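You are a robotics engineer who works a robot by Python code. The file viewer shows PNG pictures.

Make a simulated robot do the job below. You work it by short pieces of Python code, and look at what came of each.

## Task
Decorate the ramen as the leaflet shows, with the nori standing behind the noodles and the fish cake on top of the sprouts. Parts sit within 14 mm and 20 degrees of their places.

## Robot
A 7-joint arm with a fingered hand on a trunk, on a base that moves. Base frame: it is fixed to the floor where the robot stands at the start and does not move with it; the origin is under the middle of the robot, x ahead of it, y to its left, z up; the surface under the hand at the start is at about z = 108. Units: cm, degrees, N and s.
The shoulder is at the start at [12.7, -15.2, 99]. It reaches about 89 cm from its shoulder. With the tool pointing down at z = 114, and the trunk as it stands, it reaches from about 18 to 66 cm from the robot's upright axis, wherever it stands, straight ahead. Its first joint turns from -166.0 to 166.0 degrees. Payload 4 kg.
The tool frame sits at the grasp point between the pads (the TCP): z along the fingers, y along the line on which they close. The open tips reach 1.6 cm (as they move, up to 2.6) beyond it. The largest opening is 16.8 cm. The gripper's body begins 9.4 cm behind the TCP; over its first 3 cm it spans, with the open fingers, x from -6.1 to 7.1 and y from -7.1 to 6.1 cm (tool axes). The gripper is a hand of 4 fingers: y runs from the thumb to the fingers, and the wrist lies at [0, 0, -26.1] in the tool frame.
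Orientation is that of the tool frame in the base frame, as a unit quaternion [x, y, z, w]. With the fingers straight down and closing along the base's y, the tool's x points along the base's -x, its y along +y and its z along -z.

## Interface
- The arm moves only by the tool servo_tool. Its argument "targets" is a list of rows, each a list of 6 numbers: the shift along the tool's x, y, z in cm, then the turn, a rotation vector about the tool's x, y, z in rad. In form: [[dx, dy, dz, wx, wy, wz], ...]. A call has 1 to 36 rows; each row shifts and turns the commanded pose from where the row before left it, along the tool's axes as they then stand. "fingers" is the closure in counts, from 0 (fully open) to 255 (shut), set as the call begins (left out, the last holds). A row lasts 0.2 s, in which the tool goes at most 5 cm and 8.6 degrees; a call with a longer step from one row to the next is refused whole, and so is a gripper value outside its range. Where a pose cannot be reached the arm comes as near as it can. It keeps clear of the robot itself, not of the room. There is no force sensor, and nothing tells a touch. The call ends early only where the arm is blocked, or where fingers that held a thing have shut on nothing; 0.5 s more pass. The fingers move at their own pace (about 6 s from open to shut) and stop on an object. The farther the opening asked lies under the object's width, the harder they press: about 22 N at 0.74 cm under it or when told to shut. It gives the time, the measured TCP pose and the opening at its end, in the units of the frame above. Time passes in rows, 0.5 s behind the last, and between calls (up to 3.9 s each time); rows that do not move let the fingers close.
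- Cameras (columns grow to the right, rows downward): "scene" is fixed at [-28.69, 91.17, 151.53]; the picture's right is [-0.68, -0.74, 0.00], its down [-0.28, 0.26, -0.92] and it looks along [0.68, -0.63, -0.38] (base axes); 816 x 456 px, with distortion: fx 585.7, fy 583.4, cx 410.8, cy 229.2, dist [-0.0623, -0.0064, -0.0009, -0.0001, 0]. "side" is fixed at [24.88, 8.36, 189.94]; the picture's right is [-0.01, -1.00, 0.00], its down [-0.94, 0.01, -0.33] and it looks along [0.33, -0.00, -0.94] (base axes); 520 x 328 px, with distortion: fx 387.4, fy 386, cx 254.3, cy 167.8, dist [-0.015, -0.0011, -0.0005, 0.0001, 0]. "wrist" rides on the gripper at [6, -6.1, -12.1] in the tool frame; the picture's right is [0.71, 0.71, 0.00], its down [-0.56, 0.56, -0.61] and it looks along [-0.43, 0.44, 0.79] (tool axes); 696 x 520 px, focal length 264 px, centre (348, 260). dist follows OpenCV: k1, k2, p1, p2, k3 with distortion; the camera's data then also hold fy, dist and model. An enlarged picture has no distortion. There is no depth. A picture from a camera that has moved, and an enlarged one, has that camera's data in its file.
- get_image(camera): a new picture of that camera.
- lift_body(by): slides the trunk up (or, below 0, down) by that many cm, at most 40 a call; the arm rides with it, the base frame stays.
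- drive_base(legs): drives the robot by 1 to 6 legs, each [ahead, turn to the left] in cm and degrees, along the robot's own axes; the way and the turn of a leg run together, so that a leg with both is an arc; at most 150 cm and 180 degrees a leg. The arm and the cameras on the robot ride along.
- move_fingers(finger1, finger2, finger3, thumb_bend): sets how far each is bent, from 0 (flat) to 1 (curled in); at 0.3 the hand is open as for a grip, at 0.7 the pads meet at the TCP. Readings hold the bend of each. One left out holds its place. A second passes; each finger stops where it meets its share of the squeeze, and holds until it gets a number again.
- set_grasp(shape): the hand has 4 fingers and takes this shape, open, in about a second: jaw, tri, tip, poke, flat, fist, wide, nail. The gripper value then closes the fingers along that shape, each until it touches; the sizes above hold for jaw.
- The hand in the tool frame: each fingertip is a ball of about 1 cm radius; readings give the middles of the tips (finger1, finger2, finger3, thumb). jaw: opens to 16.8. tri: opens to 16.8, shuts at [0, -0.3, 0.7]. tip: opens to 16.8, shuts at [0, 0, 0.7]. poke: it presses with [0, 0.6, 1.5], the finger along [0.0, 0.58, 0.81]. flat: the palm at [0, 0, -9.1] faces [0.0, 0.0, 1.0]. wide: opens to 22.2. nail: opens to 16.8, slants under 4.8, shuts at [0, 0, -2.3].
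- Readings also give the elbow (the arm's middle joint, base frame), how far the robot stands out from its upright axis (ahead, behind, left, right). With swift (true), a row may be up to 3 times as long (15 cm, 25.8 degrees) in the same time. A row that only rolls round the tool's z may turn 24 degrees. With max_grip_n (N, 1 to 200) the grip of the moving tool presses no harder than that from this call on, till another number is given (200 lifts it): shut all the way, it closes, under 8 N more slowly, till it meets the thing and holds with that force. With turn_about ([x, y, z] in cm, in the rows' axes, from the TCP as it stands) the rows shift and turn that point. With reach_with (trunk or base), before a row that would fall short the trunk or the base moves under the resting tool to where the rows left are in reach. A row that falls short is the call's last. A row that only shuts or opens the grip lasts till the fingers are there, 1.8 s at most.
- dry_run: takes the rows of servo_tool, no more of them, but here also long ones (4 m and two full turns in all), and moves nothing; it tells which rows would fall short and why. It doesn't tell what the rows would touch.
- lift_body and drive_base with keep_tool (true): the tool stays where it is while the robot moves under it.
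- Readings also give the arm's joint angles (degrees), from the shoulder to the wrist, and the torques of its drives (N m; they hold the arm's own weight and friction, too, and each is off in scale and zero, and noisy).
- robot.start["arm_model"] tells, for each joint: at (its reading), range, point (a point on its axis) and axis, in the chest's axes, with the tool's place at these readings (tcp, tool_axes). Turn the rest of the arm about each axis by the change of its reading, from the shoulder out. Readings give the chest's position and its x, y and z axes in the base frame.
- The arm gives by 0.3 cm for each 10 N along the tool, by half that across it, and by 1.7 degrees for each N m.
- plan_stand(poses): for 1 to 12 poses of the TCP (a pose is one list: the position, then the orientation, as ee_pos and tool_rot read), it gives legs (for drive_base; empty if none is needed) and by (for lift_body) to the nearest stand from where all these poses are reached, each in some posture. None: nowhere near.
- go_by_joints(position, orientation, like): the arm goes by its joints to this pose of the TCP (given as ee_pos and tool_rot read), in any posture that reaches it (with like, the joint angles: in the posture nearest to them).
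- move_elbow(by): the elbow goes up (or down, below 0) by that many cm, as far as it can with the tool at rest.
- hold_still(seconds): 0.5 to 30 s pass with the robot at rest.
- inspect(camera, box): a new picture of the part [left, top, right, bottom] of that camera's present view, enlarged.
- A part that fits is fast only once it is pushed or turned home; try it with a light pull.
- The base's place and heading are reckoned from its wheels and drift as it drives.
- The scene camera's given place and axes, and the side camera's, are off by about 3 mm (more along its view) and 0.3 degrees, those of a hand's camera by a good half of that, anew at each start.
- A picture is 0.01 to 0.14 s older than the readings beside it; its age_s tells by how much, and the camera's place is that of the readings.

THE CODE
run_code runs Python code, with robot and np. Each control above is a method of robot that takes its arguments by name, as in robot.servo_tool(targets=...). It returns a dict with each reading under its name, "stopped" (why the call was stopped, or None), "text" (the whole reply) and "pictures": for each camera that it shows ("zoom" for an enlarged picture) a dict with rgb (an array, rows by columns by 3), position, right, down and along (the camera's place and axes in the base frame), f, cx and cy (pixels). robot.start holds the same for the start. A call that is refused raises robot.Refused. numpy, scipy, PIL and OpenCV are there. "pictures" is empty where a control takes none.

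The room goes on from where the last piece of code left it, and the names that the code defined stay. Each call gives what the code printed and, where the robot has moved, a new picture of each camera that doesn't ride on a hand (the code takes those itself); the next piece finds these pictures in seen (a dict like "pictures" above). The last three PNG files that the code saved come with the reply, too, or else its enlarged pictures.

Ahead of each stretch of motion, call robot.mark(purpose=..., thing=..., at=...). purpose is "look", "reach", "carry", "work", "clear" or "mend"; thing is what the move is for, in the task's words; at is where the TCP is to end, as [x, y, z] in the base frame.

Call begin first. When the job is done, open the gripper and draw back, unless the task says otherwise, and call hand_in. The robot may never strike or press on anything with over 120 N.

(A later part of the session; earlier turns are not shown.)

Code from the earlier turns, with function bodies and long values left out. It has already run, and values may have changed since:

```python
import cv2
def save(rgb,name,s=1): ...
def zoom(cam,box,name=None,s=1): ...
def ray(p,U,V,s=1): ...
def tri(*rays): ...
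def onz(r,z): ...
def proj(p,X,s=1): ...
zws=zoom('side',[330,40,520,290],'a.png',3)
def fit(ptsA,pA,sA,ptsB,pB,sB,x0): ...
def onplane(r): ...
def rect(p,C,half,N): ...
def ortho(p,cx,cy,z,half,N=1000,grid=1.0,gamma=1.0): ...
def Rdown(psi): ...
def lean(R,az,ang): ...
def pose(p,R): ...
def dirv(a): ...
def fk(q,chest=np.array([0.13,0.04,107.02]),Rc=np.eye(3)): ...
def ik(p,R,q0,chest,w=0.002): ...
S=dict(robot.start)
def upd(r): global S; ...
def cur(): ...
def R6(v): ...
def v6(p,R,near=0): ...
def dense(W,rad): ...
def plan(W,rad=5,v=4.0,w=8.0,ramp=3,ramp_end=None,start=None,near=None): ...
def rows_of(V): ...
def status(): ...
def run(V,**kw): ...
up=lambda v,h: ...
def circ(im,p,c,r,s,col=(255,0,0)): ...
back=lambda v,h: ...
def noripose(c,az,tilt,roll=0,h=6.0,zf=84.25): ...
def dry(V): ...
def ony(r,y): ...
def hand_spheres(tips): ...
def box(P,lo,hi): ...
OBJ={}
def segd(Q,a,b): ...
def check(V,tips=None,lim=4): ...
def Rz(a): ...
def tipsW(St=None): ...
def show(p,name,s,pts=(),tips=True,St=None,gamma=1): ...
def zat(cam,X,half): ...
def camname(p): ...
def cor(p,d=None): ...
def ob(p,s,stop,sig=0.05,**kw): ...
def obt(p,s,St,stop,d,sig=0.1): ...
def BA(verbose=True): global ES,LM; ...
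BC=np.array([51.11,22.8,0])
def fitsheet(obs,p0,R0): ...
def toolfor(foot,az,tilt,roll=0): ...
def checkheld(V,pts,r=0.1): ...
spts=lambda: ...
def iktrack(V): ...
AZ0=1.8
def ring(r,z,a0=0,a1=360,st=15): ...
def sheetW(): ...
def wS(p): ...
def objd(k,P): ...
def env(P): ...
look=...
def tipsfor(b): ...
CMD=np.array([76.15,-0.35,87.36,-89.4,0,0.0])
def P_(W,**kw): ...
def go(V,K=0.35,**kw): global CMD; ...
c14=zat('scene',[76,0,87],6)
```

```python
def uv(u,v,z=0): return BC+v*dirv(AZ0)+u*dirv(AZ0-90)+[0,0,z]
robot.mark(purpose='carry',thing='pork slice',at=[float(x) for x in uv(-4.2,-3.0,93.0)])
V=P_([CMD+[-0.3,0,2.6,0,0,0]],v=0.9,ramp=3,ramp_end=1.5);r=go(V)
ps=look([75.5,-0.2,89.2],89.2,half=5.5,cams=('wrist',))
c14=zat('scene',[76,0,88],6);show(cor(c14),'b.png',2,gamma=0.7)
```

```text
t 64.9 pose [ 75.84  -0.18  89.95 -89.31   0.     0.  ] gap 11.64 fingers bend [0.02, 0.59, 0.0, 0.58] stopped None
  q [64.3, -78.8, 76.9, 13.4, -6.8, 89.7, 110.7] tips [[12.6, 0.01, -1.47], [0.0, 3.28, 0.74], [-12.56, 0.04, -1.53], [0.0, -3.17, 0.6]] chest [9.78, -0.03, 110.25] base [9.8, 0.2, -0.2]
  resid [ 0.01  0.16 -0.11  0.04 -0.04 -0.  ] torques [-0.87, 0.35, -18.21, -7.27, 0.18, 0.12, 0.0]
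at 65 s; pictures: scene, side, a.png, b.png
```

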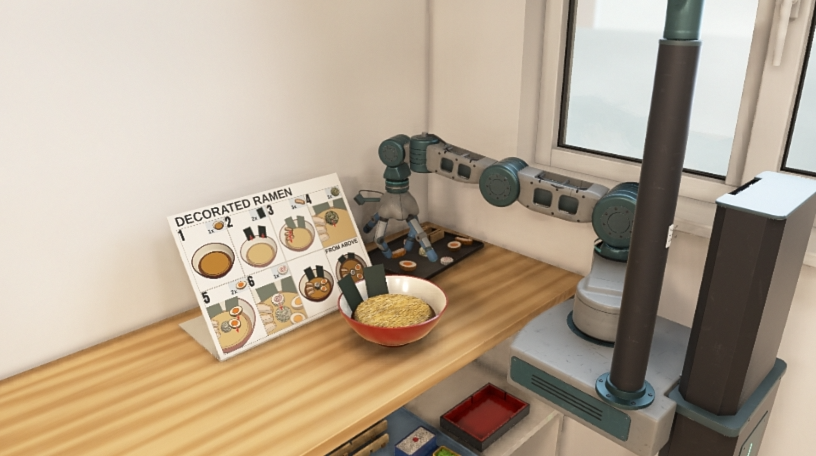

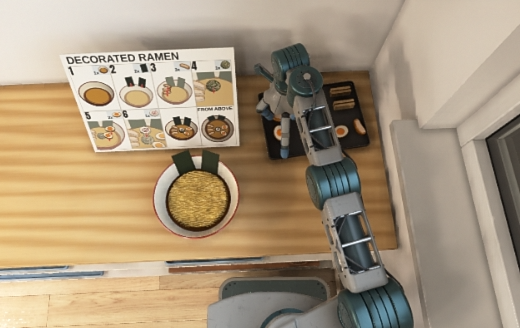

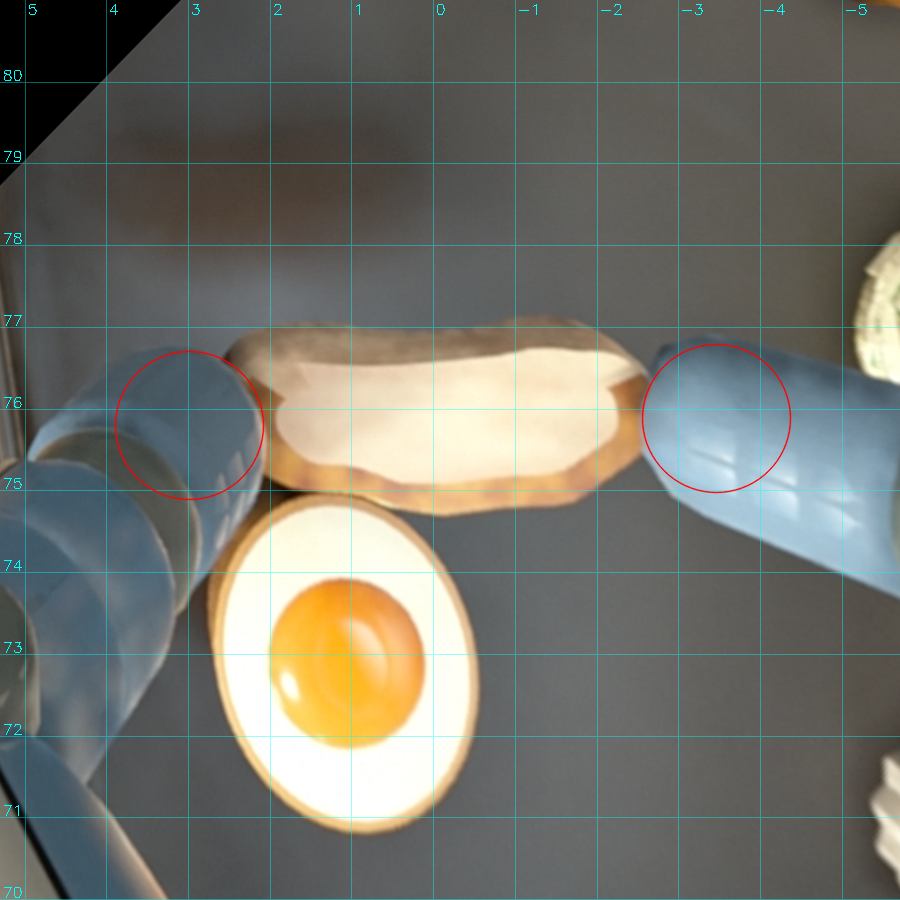

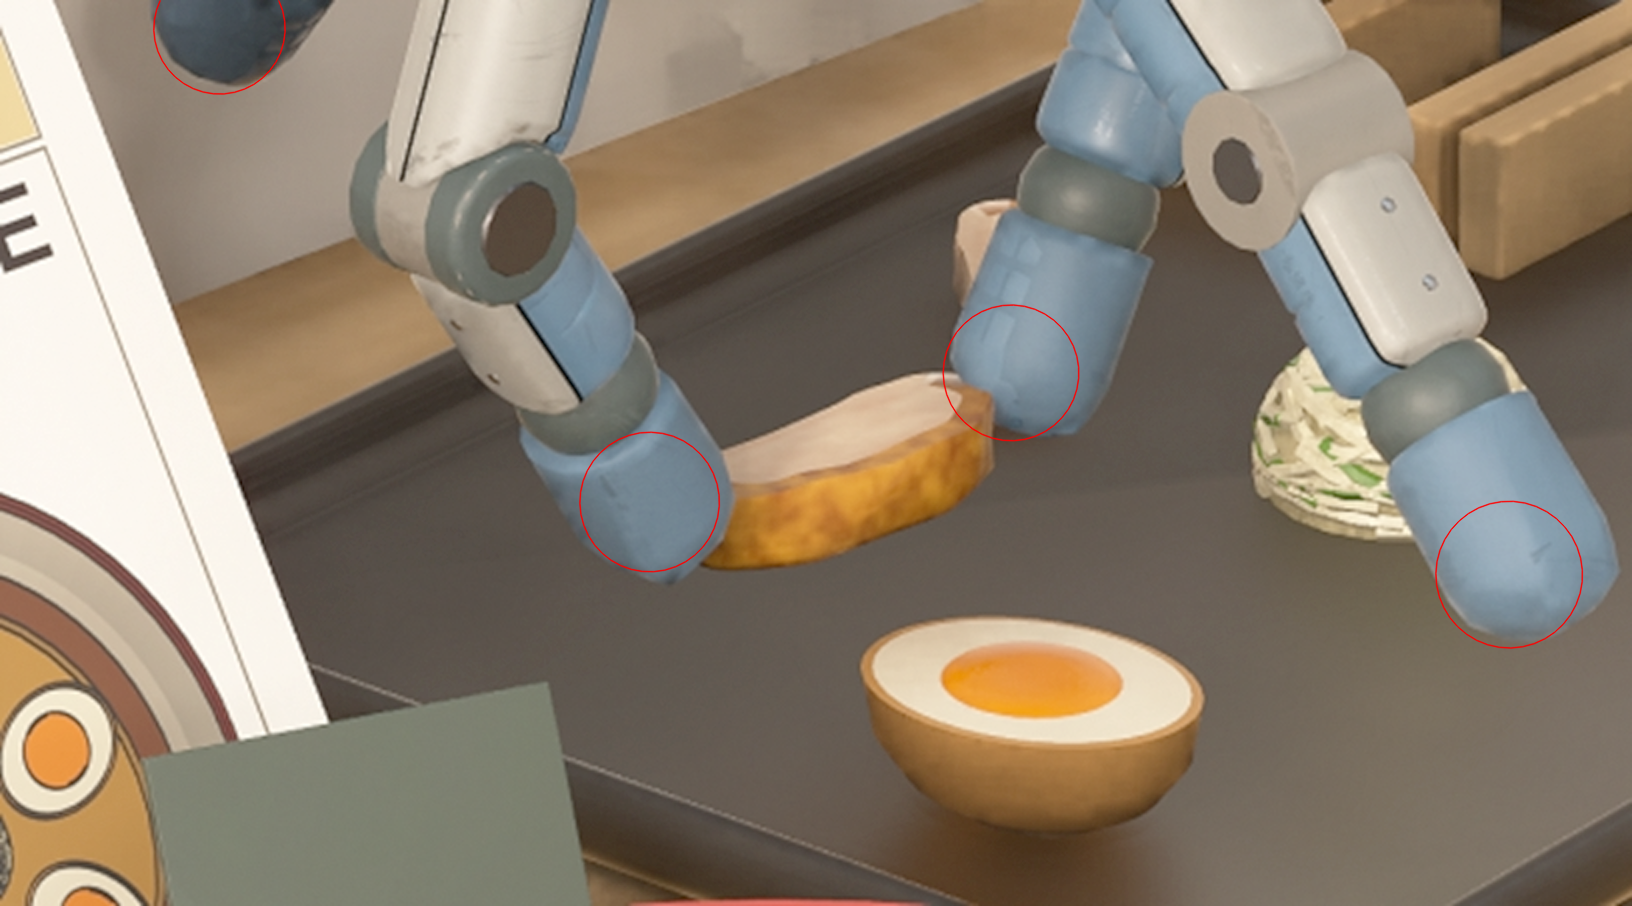

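```python
OBJ.pop('pA');ZN=90.9
P3=np.r_[uv(-4.32,-2.85,92.98),112.7,0,0];print(P3);check(P3)
V=P_([[70,-3,95,-80,-1,0],[60,0,100,-30,-2,-0.5],[50,18,100,70,0,0],up(P3,5.5),up(P3,1.8)],rad=[4,8,8,2],ramp=3,ramp_end=4,w=8.3)
check(V);checkheld(V,[[0,y,1.9] for y in(-2.6,0,2.6)]);print(dry(V));iktrack(V)
```

```text
[ 48.13  27.03  92.98 112.7    0.     0.  ]
clear: {'bowl': (0.14, 0, 13), 'noodles': (0.51, 0, 33), 'nL': (1.95, 0, 23)} rows 0
clear: {'back': (3.72, 0, 0), 'table': (2.76, 0, 11), 'bowl': (1.17, 29, 12), 'noodles': (2.3, 29, 11), 'eL': (2.39, 1, 33), 'spr': (3.89, 0, 12), 'nL': (1.94, 29, 22), 'nR': (3.75, 24, 22)} rows 29
held clear {'table': (2.47, 0), 'bowl': (2.22, 29), 'noodles': (1.88, 29), 'eL': (1.9, 1)}
every row is in reach
[ 67. -82.  76.  13.  -8.  90. 110.] 0.0
[  88. -101.   67.   22.  -20.   90.  105.] 0.0
[  99. -112.   61.   27.  -35.   90.   95.] 0.0
[ 104. -118.   58.   31.  -49.   90.   86.] 0.0
[ 102. -121.   56.   32.  -59.   90.   76.] 0.0
[  97. -122.   56.   33.  -67.   90.   66.] 0.0
[  88. -121.   55.   34.  -74.   90.   55.] 0.0
[  77. -118.   56.   34.  -79.   90.   43.] 0.0
[  63. -111.   57.   33.  -82.   90.   30.] 0.0
[  60. -111.   66.   24.  -84.   90.   22.] 0.0
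[  61. -111.   67.   23.  -84.   90.   22.] 0.0
at 65 s; pictures: scene, side
```

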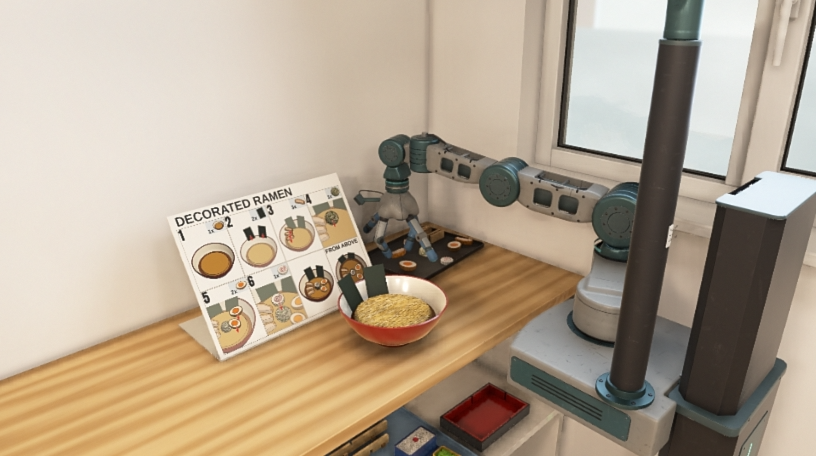

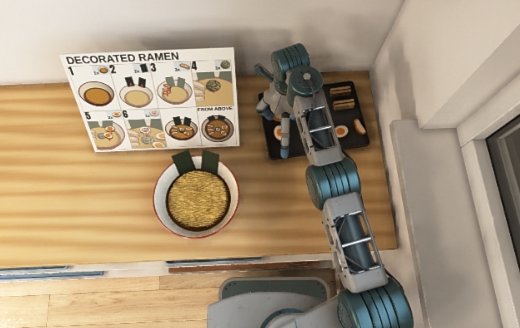

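```python
r=upd(robot.move_elbow(by=14));status();print(r['text'][:200],S['elbow'])
V=P_([[70,-3,95,-80,-1,0],[60,0,100,-30,-2,-0.5],[50,18,100,70,0,0],up(P3,5.5),up(P3,1.8)],rad=[4,8,8,2],ramp=3,ramp_end=4,w=8.3)
print(CMD,dry(V));iktrack(V)
```

```text
t 66.6 pose [ 75.85  -0.16  89.97 -89.31   0.    -0.11] gap 11.64 fingers bend [0.02, 0.59, 0.0, 0.58] stopped None
  q [35.7, -46.9, 43.5, 74.6, -0.4, 61.9, 100.8] tips [[12.6, 0.01, -1.47], [0.0, 3.28, 0.74], [-12.56, 0.04, -1.53], [0.0, -3.17, 0.6]] chest [9.65, 0.01, 109.94] base [9.8, 0.2, -0.2]
time_s: 66.6
ee_pos: [75.85, -0.16, 89.97]
tool_rot: [1.0, 0.006, 0.0, -0.001]
finger_gap: 11.64
shape: fingers
bend: [0.02, 0.59, 0.0, 0.58]
fingertips: [[12.6, 0.01, -1.47], [0.0, 3.28, 0.74], [-12. [49.43, -5.78, 126.7]
[ 75.84  -0.28  90.02 -89.34   0.03   0.  ] every row is in reach
[ 37. -48.  42.  76.   0.  62. 100.] 0.0
[ 46. -59.  27.  91.   0.  61.  85.] 0.0
[ 50. -68.  17. 100.   0.  62.  65.] 0.0
[ 51. -75.  12. 105.   1.  62.  46.] 0.0
[ 50. -81.   9. 107.   1.  63.  29.] 0.0
[ 46. -86.   8. 108.   1.  63.  12.] 0.0
[ 42. -89.   9. 107.   1.  64.  -5.] 0.0
[ 36. -91.  11. 105.   0.  64. -22.] 0.0
[ 30. -91.  16. 100.  -0.  64. -41.] 0.0
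[ 28. -91.  21. 100.  -0.  59. -50.] 0.0
[ 28. -91.  22. 100.  -0.  58. -50.] 0.0
at 67 s; pictures: scene, side
```

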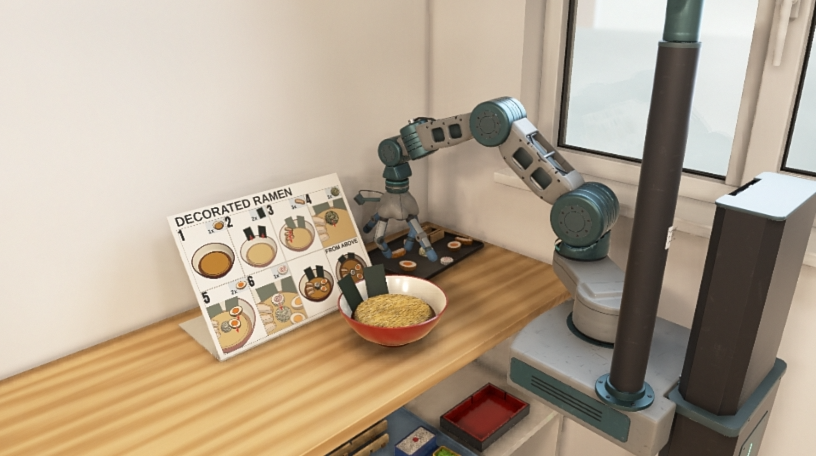

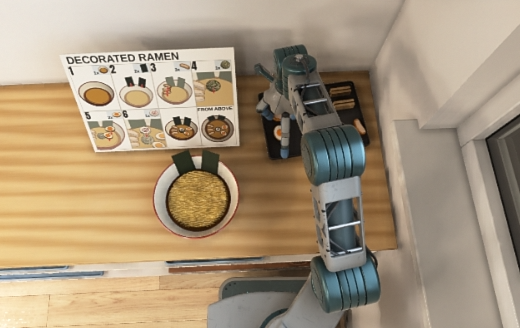

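```python
V=P_([[70,-3,95,-80,0,0],[60,0,100,-30,0,0],[50,18,100,70,0,0],up(P3,5.5)+[0,-0.3,0,0,0,0],up(P3,1.8)+[0,-0.1,0,0,0,0]],rad=[4,8,8,2],ramp=3,ramp_end=4,w=8.3);check(V)
r=go(V)
def capsule(c,yaw,L,W,z):
    o=[]
    for a in np.linspace(0,360,37):
        s=1 if np.cos(np.radians(a))>=0 else -1
        o.append(np.array(c)+dirv(yaw-90)*(s*(L-W)/2+W/2*np.cos(np.radians(a)))+dirv(yaw)*W/2*np.sin(np.radians(a)))
    return np.array(o)
def ell(c,yaw,L,W):
    a=np.linspace(0,2*np.pi,40)[:,None];return np.array(c)+dirv(yaw-90)*L/2*np.cos(a)+dirv(yaw)*W/2*np.sin(a)
GOAL={'p1':(-4.52,3.37,-20.5),'p2':(-4.95,0.27,-0.6),'p3':(-4.73,-2.88,21.2),'e1':(4.9,1.62,20),'e2':(3.88,-3.58,-42),'spr':(0.2,0,0)}
def outlines():
    o=[]
    for k,(u,v,a) in GOAL.items():
        o.append(capsule(uv(u,v),a+AZ0,5.15,1.9,0) if k[0]=='p' else ell(uv(u,v),a+AZ0,*((4.75,3.55) if k[0]=='e' else (4,4))))
    return o
def look(X,z,half=4.5,name='a.png',cams=('wrist',),N=900,tips=True,grid=1.0):
    ims=[];ps=[]
    for cam in cams:
        p=zat(cam,X,half*1.25);p=cor(wS(p) if cam=='wrist' else p);ps.append(p)
        im=ortho(p,X[0],X[1],z,half,N,gamma=0.8,grid=grid)
        f=lambda t:(int((X[1]+half-t[1])/(2*half)*N),int((X[0]+half-t[0])/(2*half)*N))
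        if tips:
            for t in tipsW(): cv2.circle(im,f(t),int(0.91/(2*half)*N),(255,0,0),1,cv2.LINE_AA)
        for o in outlines(): cv2.polylines(im,[np.array([f(t) for t in o],np.int32)],True,(0,0,255),1,cv2.LINE_AA)
        ims.append(im)
    save(np.hstack(ims),name);return ps
zt=S['ee_pos'][2]-0.8
ps=look([48.5,27,zt],zt,half=7,cams=('wrist','side'))
c15=zat('scene',[49,27,94],7);show(cor(c15),'b.png',2,gamma=0.8)
```

```text
clear: {'back': (3.72, 0, 0), 'table': (2.76, 0, 11), 'bowl': (1.24, 29, 12), 'noodles': (2.28, 29, 11), 'eL': (2.39, 1, 33), 'spr': (3.89, 0, 12), 'nL': (1.85, 29, 22), 'nR': (3.74, 24, 22)} rows 29
t 72.9 pose [ 48.13  26.87  94.74 112.26   0.     0.  ] gap 11.64 fingers bend [0.02, 0.59, 0.0, 0.59] stopped None
  q [27.3, -90.0, 20.7, 101.6, 0.1, 57.7, -49.7] tips [[12.6, 0.01, -1.47], [0.0, 3.28, 0.74], [-12.56, 0.04, -1.53], [0.0, -3.17, 0.6]] chest [9.64, -0.11, 109.75] base [9.8, 0.2, -0.2]
  resid [ 0.   -0.06 -0.04 -0.44  0.    0.  ] torques [-1.03, 0.44, -11.25, -6.68, 0.04, 0.12, 0.02]
at 73 s; pictures: scene, side, a.png, b.png
```

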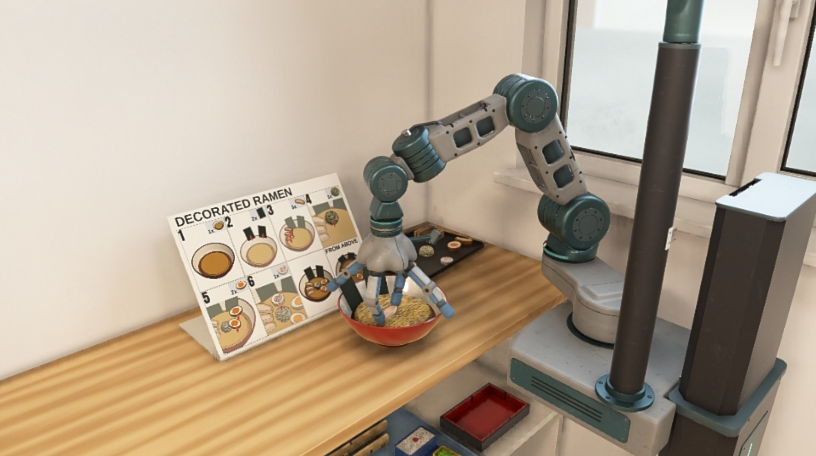

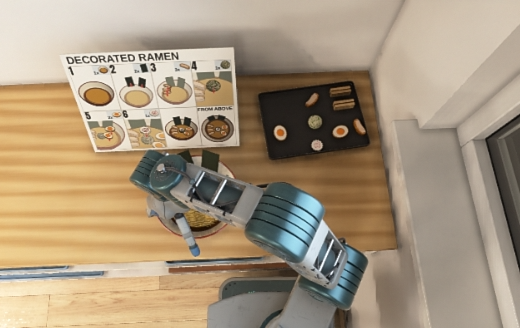

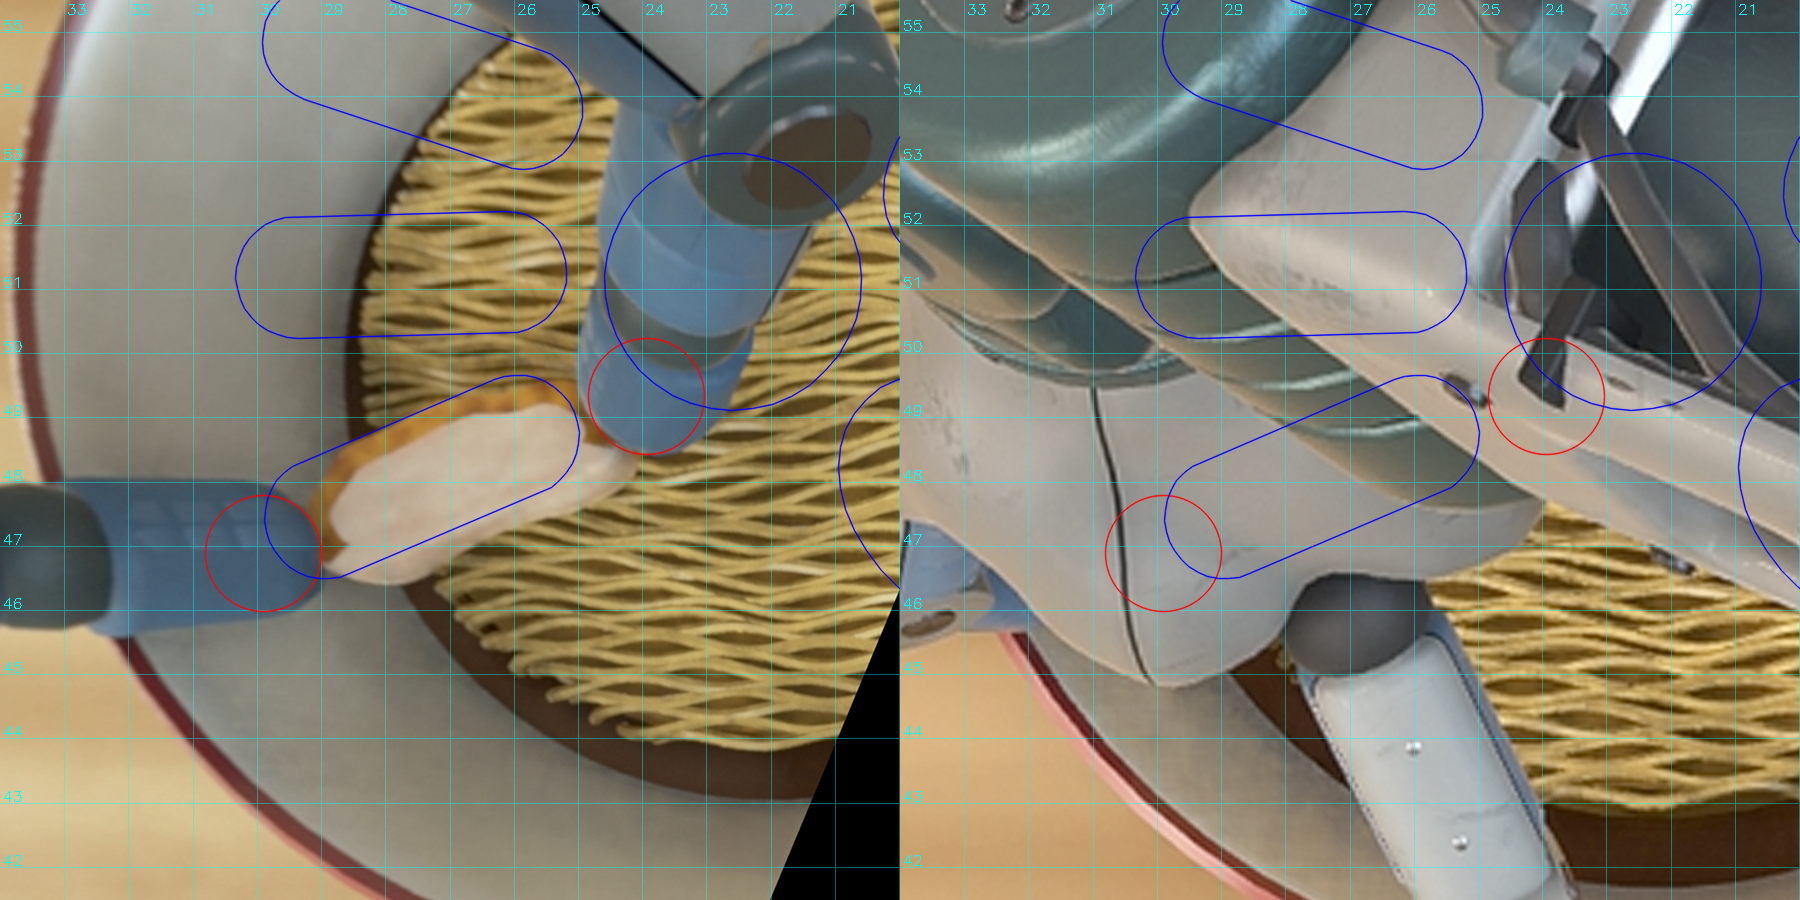

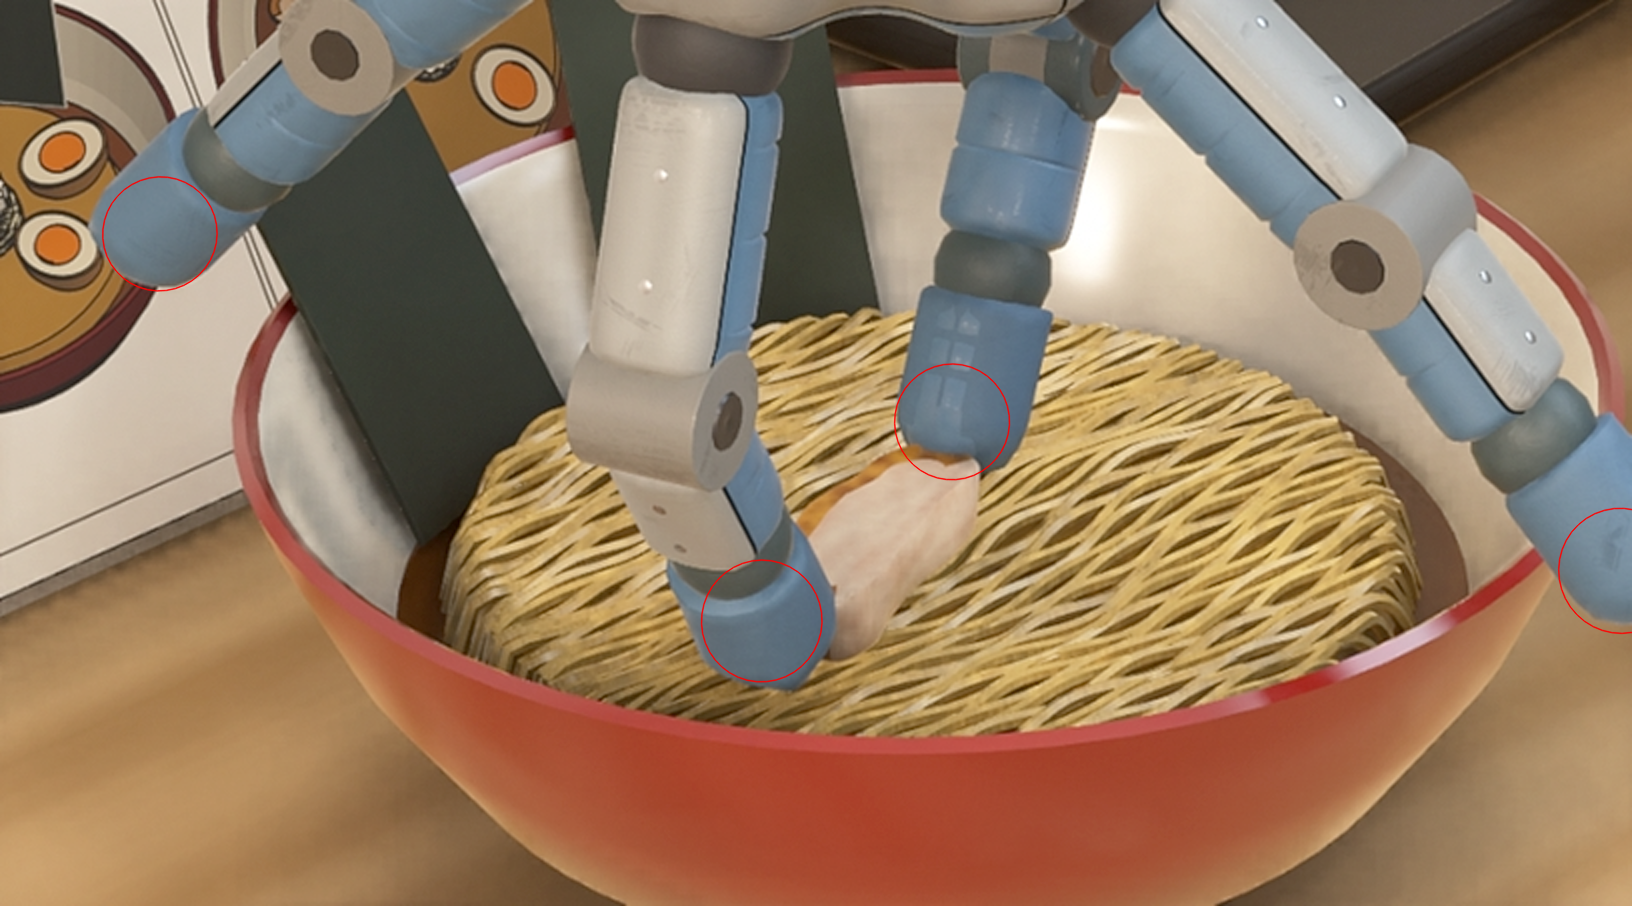

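```python
w15=wS(zat('wrist',[48.1,26.9,93.8],3.8));show(cor(w15),'a.png',2)
c15=zat('scene',[48.1,26.9,93.8],4);show(cor(c15),'b.png',2)
```

```text
at 73 s; pictures: a.png, b.png
```

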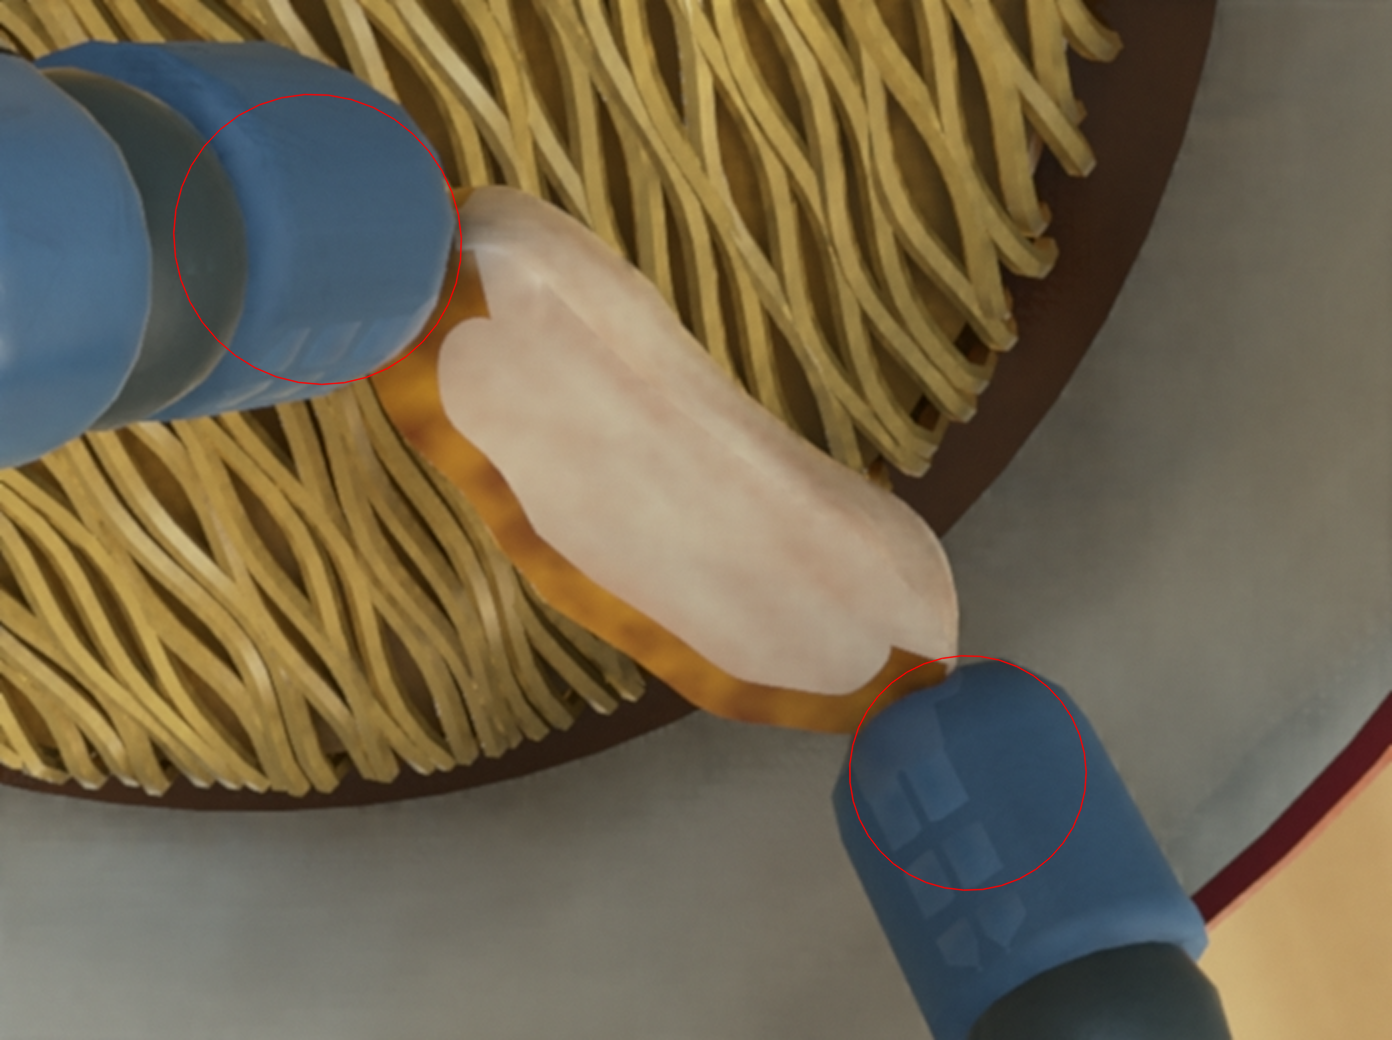

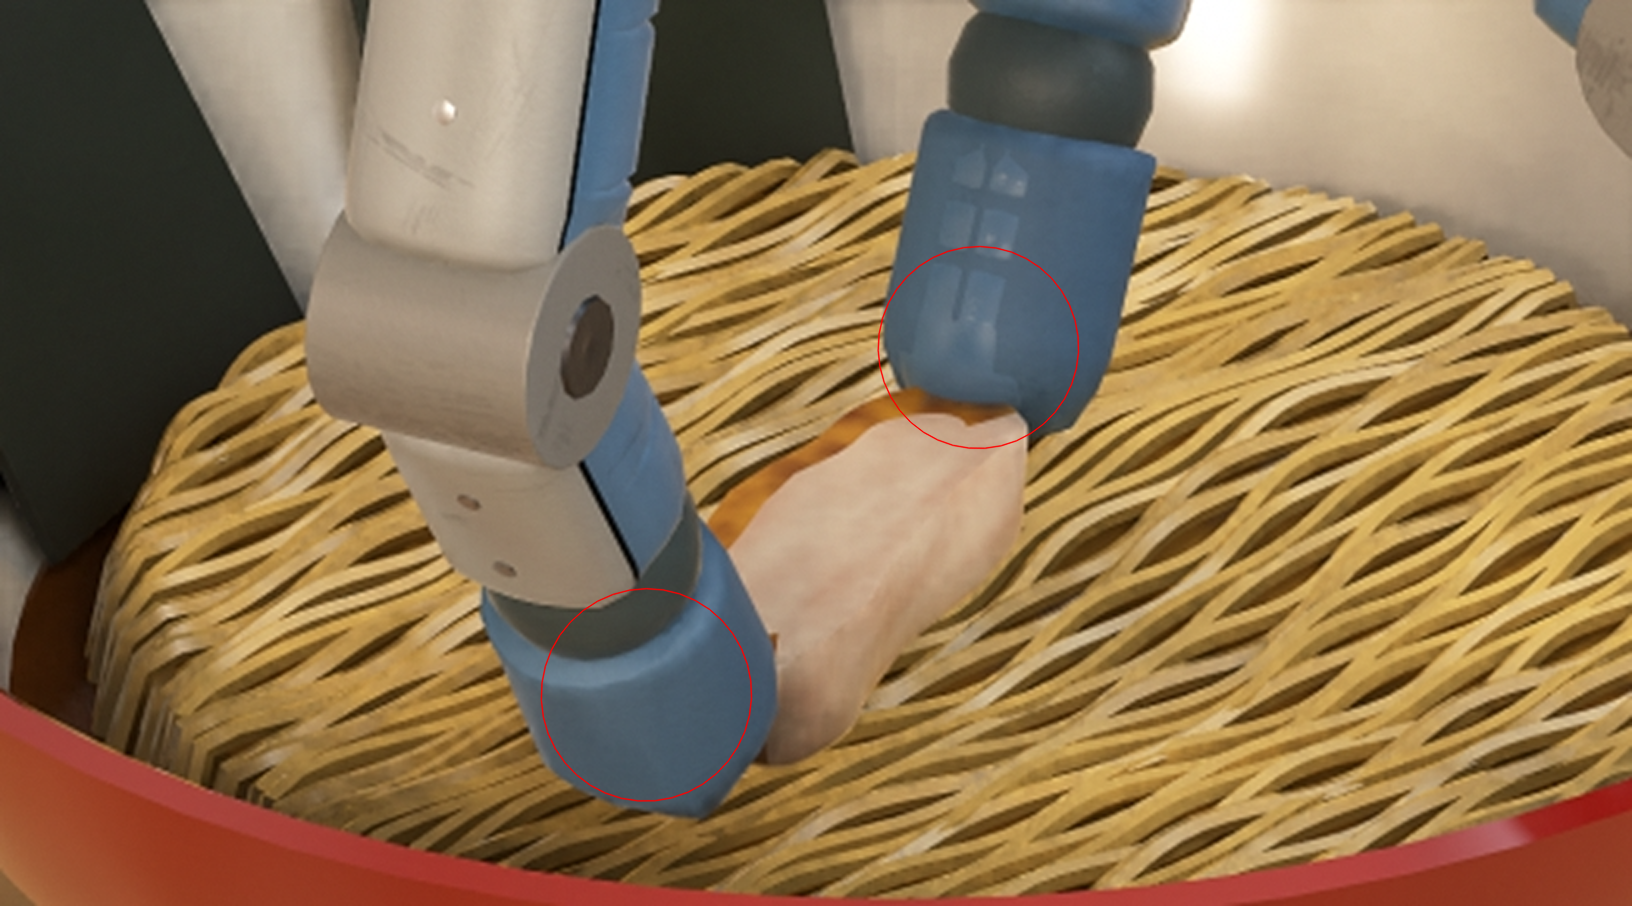

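```python
a,e1=tri(ray(cor(w15),490,319,2),ray(cor(c15),968,426,2));b,e2=tri(ray(cor(w15),892,646,2),ray(cor(c15),778,634,2))
print(a,b,e1,e2,np.linalg.norm(a-b))
def porkpose(a,b):
    "a: right-hand notch, b: left-hand notch with the rind ahead"
    yaw=np.degrees(np.arctan2((b-a)[1],(b-a)[0]))-90;c=(a+b)/2+0.48*dirv(yaw);d=c-BC
    print('centre',c,'u,v',d@dirv(AZ0-90),d@dirv(AZ0),'angle',yaw-AZ0);return c,yaw
cp,yaw=porkpose(a,b)
P3=CMD+[0.08,0.05,(ZN+1.1+0.12)-cp[2],0.5,0,0];print(P3);check(P3);check(P3,tipsfor([0,0.575,0,0.55]))
```

```text
[48.52 24.85 94.05] [46.96 28.44 94.03] [0.07 0.07] [0.08 0.08] 3.9127992037509105
centre [48.18 26.84 94.04] u,v -4.126705693311104 -2.8017172673800146 angle 21.83334383888059
[ 48.21  26.96  92.85 113.05   0.     0.  ]
clear: {'bowl': (0.17, 0, 13), 'noodles': (0.38, 0, 33), 'nL': (1.92, 0, 23)} rows 0
clear: {'bowl': (-0.04, 0, 13), 'noodles': (0.28, 0, 33), 'nL': (1.88, 0, 23)} rows 0
at 73 s; pictures: none, as the robot has not moved
```

```python
V=P_([P3],v=0.7,ramp=2);r=go(V)
robot.mark(purpose='clear',thing='pork slice',at=[48.5,26,99])
r=upd(robot.move_fingers(finger2=0.58,thumb_bend=0.54));status()
ps=look([48.5,27,92],92.0,half=6,cams=('wrist',))
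c16=zat('scene',[49,27,93],7);show(cor(c16),'b.png',2,gamma=0.8)
for a in [(952,122),(700,130),(445,140)]: print(onz(ray(cor(zws),*a,3),85.1))
```

```text
t 74.1 pose [ 48.3   26.92  92.89 112.73   0.     0.  ] gap 11.64 fingers bend [0.02, 0.59, 0.0, 0.58] stopped None
  q [27.3, -90.0, 22.7, 102.7, 0.0, 54.6, -50.1] tips [[12.6, 0.01, -1.47], [0.0, 3.28, 0.74], [-12.56, 0.04, -1.53], [0.0, -3.17, 0.6]] chest [9.64, -0.11, 109.75] base [9.8, 0.2, -0.2]
  resid [ 0.09 -0.04  0.04 -0.31  0.    0.  ] torques [-0.28, -0.05, -10.66, -5.37, -0.01, -0.04, 0.02]
t 75.0 pose [ 48.26  26.73  92.84 112.73   0.     0.  ] gap 11.93 fingers bend [0.02, 0.57, 0.0, 0.54] stopped None
  q [27.4, -90.1, 22.7, 102.8, 0.1, 54.5, -50.1] tips [[12.6, 0.01, -1.47], [-0.02, 3.6, 0.72], [-12.56, 0.04, -1.53], [-0.04, -4.18, 0.58]] chest [9.65, -0.11, 109.75] base [9.8, 0.2, -0.2]
[ 93.84 -28.49  85.1 ]
[93.24 -8.01 85.1 ]
[92.45 12.61 85.1 ]
at 75 s; pictures: scene, side, a.png, b.png
```

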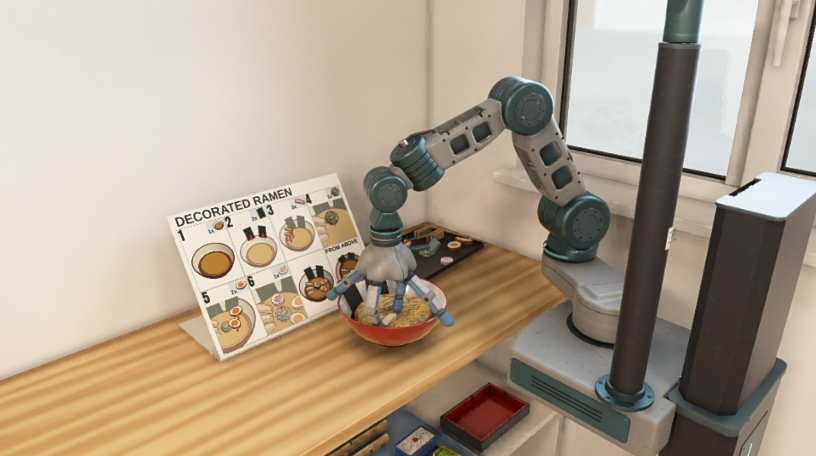

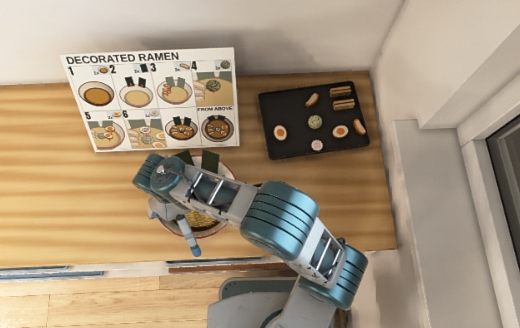

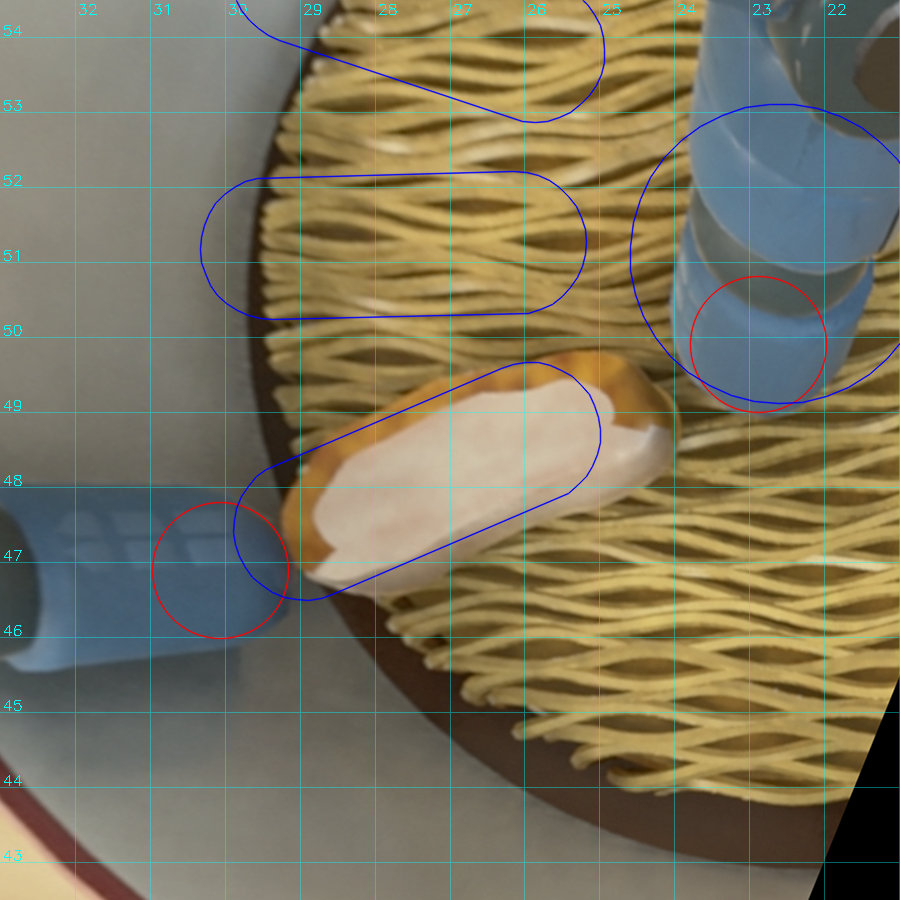

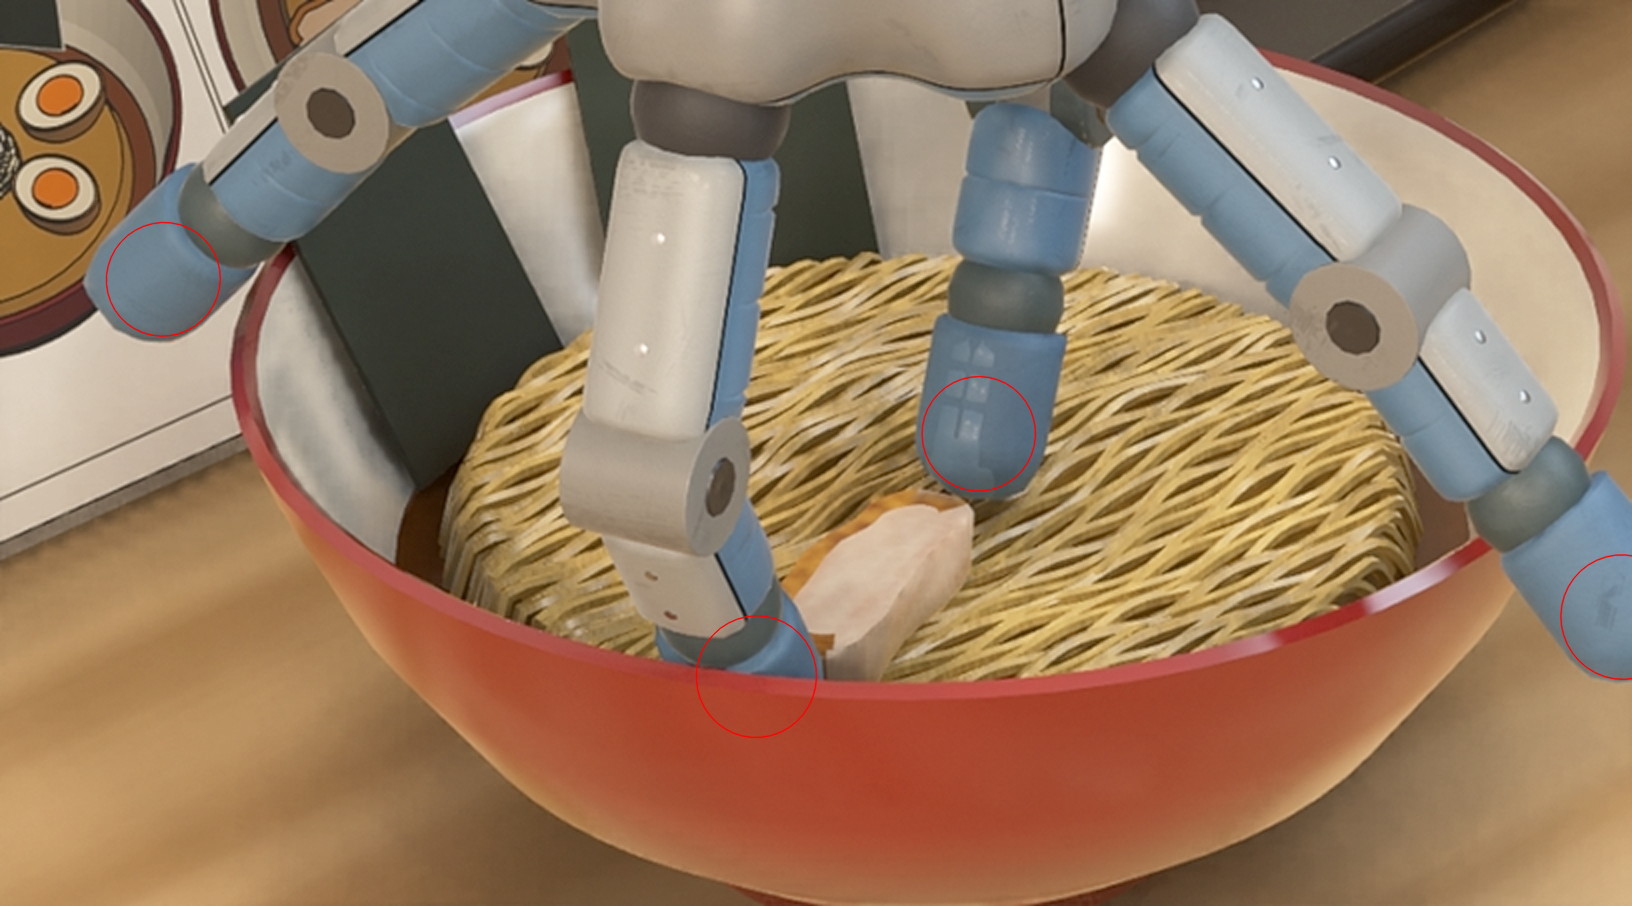

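```python
OBJ['p3']=(np.array([48.35,26.75,91.45]),Rz(23),[.95,2.55,.55])
PB=np.array([82.72,-10.08,87.45,46,0,0])+np.r_[0.15*dirv(140),0,0,0]
V=P_([CMD+[0,-0.1,3,0,0,0],[49.5,23,100,108,0,0],[60,4,99,85,0,0],[77,-9.5,93,50,0,0],up(PB,2.4)],rad=[1.2,4,10,4],ramp=5,ramp_end=4)
check(V);check(PB,tipsfor([0,0.63,0,0.63]));d_=dry(V);print(d_);iktrack(V)
```

```text
clear: {'back': (1.07, 19, 22), 'table': (2.61, 19, 11), 'bowl': (-0.01, 0, 13), 'noodles': (0.41, 0, 33), 'holdN': (2.74, 19, 33), 'pB': (2.65, 19, 11), 'eL': (3.05, 19, 0), 'spr': (2.26, 18, 33), 'nL': (1.49, 3, 22), 'p3': (0.31, 0, 11)} rows 19
clear: {'back': (1.1, 0, 22), 'table': (0.23, 0, 11), 'holdN': (2.57, 0, 36), 'pB': (0.51, 0, 33), 'eL': (0.76, 0, 0), 'spr': (2.31, 0, 35)} rows 0
every row is in reach
[ 27. -90.  22. 102.  -0.  56. -50.] 0.0
[ 30. -89.  15. 101.  -0.  64. -50.] 0.0
[ 40. -84.  11. 104.  -0.  64. -54.] 0.0
[ 47. -73.  16. 100.  -0.  63. -57.] 0.0
[ 46. -57.  29.  86.  -0.  64. -54.] 0.0
[ 37. -38.  48.  63.  -0.  69. -48.] 0.0
[ 30. -28.  58.  49.  -0.  73. -48.] 0.0
[ 30. -28.  58.  49.  -0.  73. -48.] 0.0
at 75 s; pictures: scene, side
```

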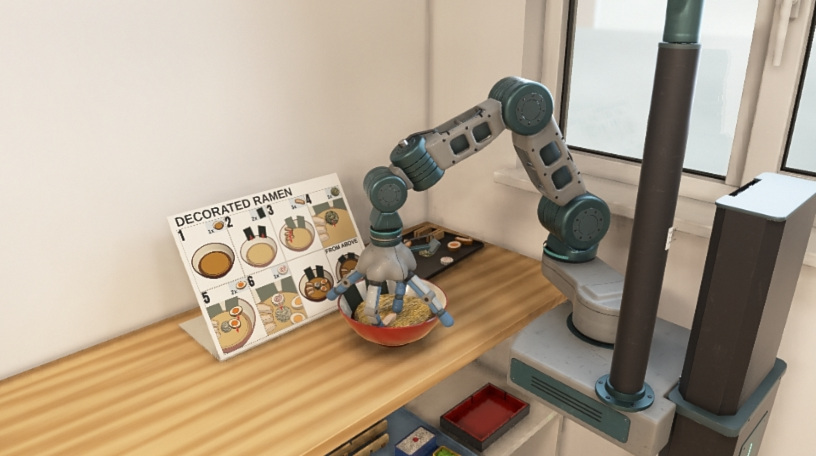

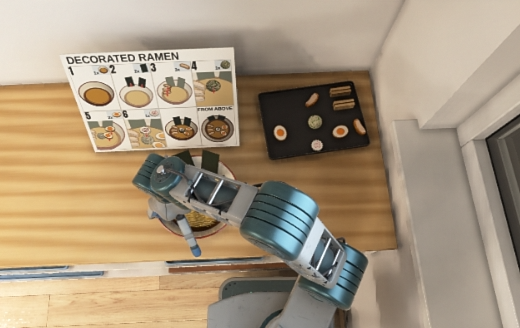

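```python
robot.mark(purpose='reach',thing='second pork slice',at=[float(x) for x in PB[:3]])
r=go(V)
if not r['stopped']:
    r=upd(robot.move_fingers(finger2=0.625,thumb_bend=0.63));status()
ps=look([82.7,-10,86.6],86.62,half=5,cams=('wrist',))
c17=zat('scene',[82,-10,89],10);show(cor(c17),'b.png',2,gamma=0.8)
def bowlview(name='c.png',z=92.0):
    p=cor(zat('side',[BC[0]+0.5,BC[1],92],12));N=1300;half=13
    im=ortho(p,BC[0],BC[1],z,half,N,grid=0,gamma=0.9)
    f=lambda t:(int((BC[1]+half-t[1])/(2*half)*N),int((BC[0]+half-t[0])/(2*half)*N))
    for o in outlines(): cv2.polylines(im,[np.array([f(t) for t in o],np.int32)],True,(0,0,255),1,cv2.LINE_AA)
    for X in ring(11.18,93.67)+ring(8.69,90.0):
        d=X-p['position'];cv2.drawMarker(im,f(onz((p['position'],d),z)),(0,255,0),cv2.MARKER_CROSS,10,1)
    save(im,name);return p
pb=bowlview()
```

```text
t 79.2 pose [82.81 -9.81 89.71 46.21  0.    0.  ] gap 11.94 fingers bend [0.02, 0.57, 0.0, 0.54] stopped None
  q [28.4, -26.1, 57.8, 49.1, -0.3, 73.2, -48.1] tips [[12.6, 0.01, -1.47], [-0.03, 3.7, 0.7], [-12.56, 0.04, -1.53], [-0.04, -4.27, 0.58]] chest [9.66, -0.11, 109.78] base [9.8, 0.2, -0.2]
  resid [ 0.2   0.17 -0.14  0.21  0.    0.  ] torques [0.19, -0.44, -17.49, -6.78, 0.15, 0.05, -0.03]
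t 80.4 pose [82.78 -9.82 89.72 46.21 -0.15 -0.06] gap 11.55 fingers bend [0.02, 0.62, 0.0, 0.62] stopped None
  q [28.5, -26.3, 57.6, 49.4, -0.2, 72.9, -48.2] tips [[12.6, 0.01, -1.47], [0.03, 2.66, 0.71], [-12.56, 0.04, -1.53], [-0.08, -2.82, 0.75]] chest [9.65, -0.12, 109.78] base [9.8, 0.2, -0.2]
at 80 s; pictures: scene, side, a.png, b.png, c.png
```

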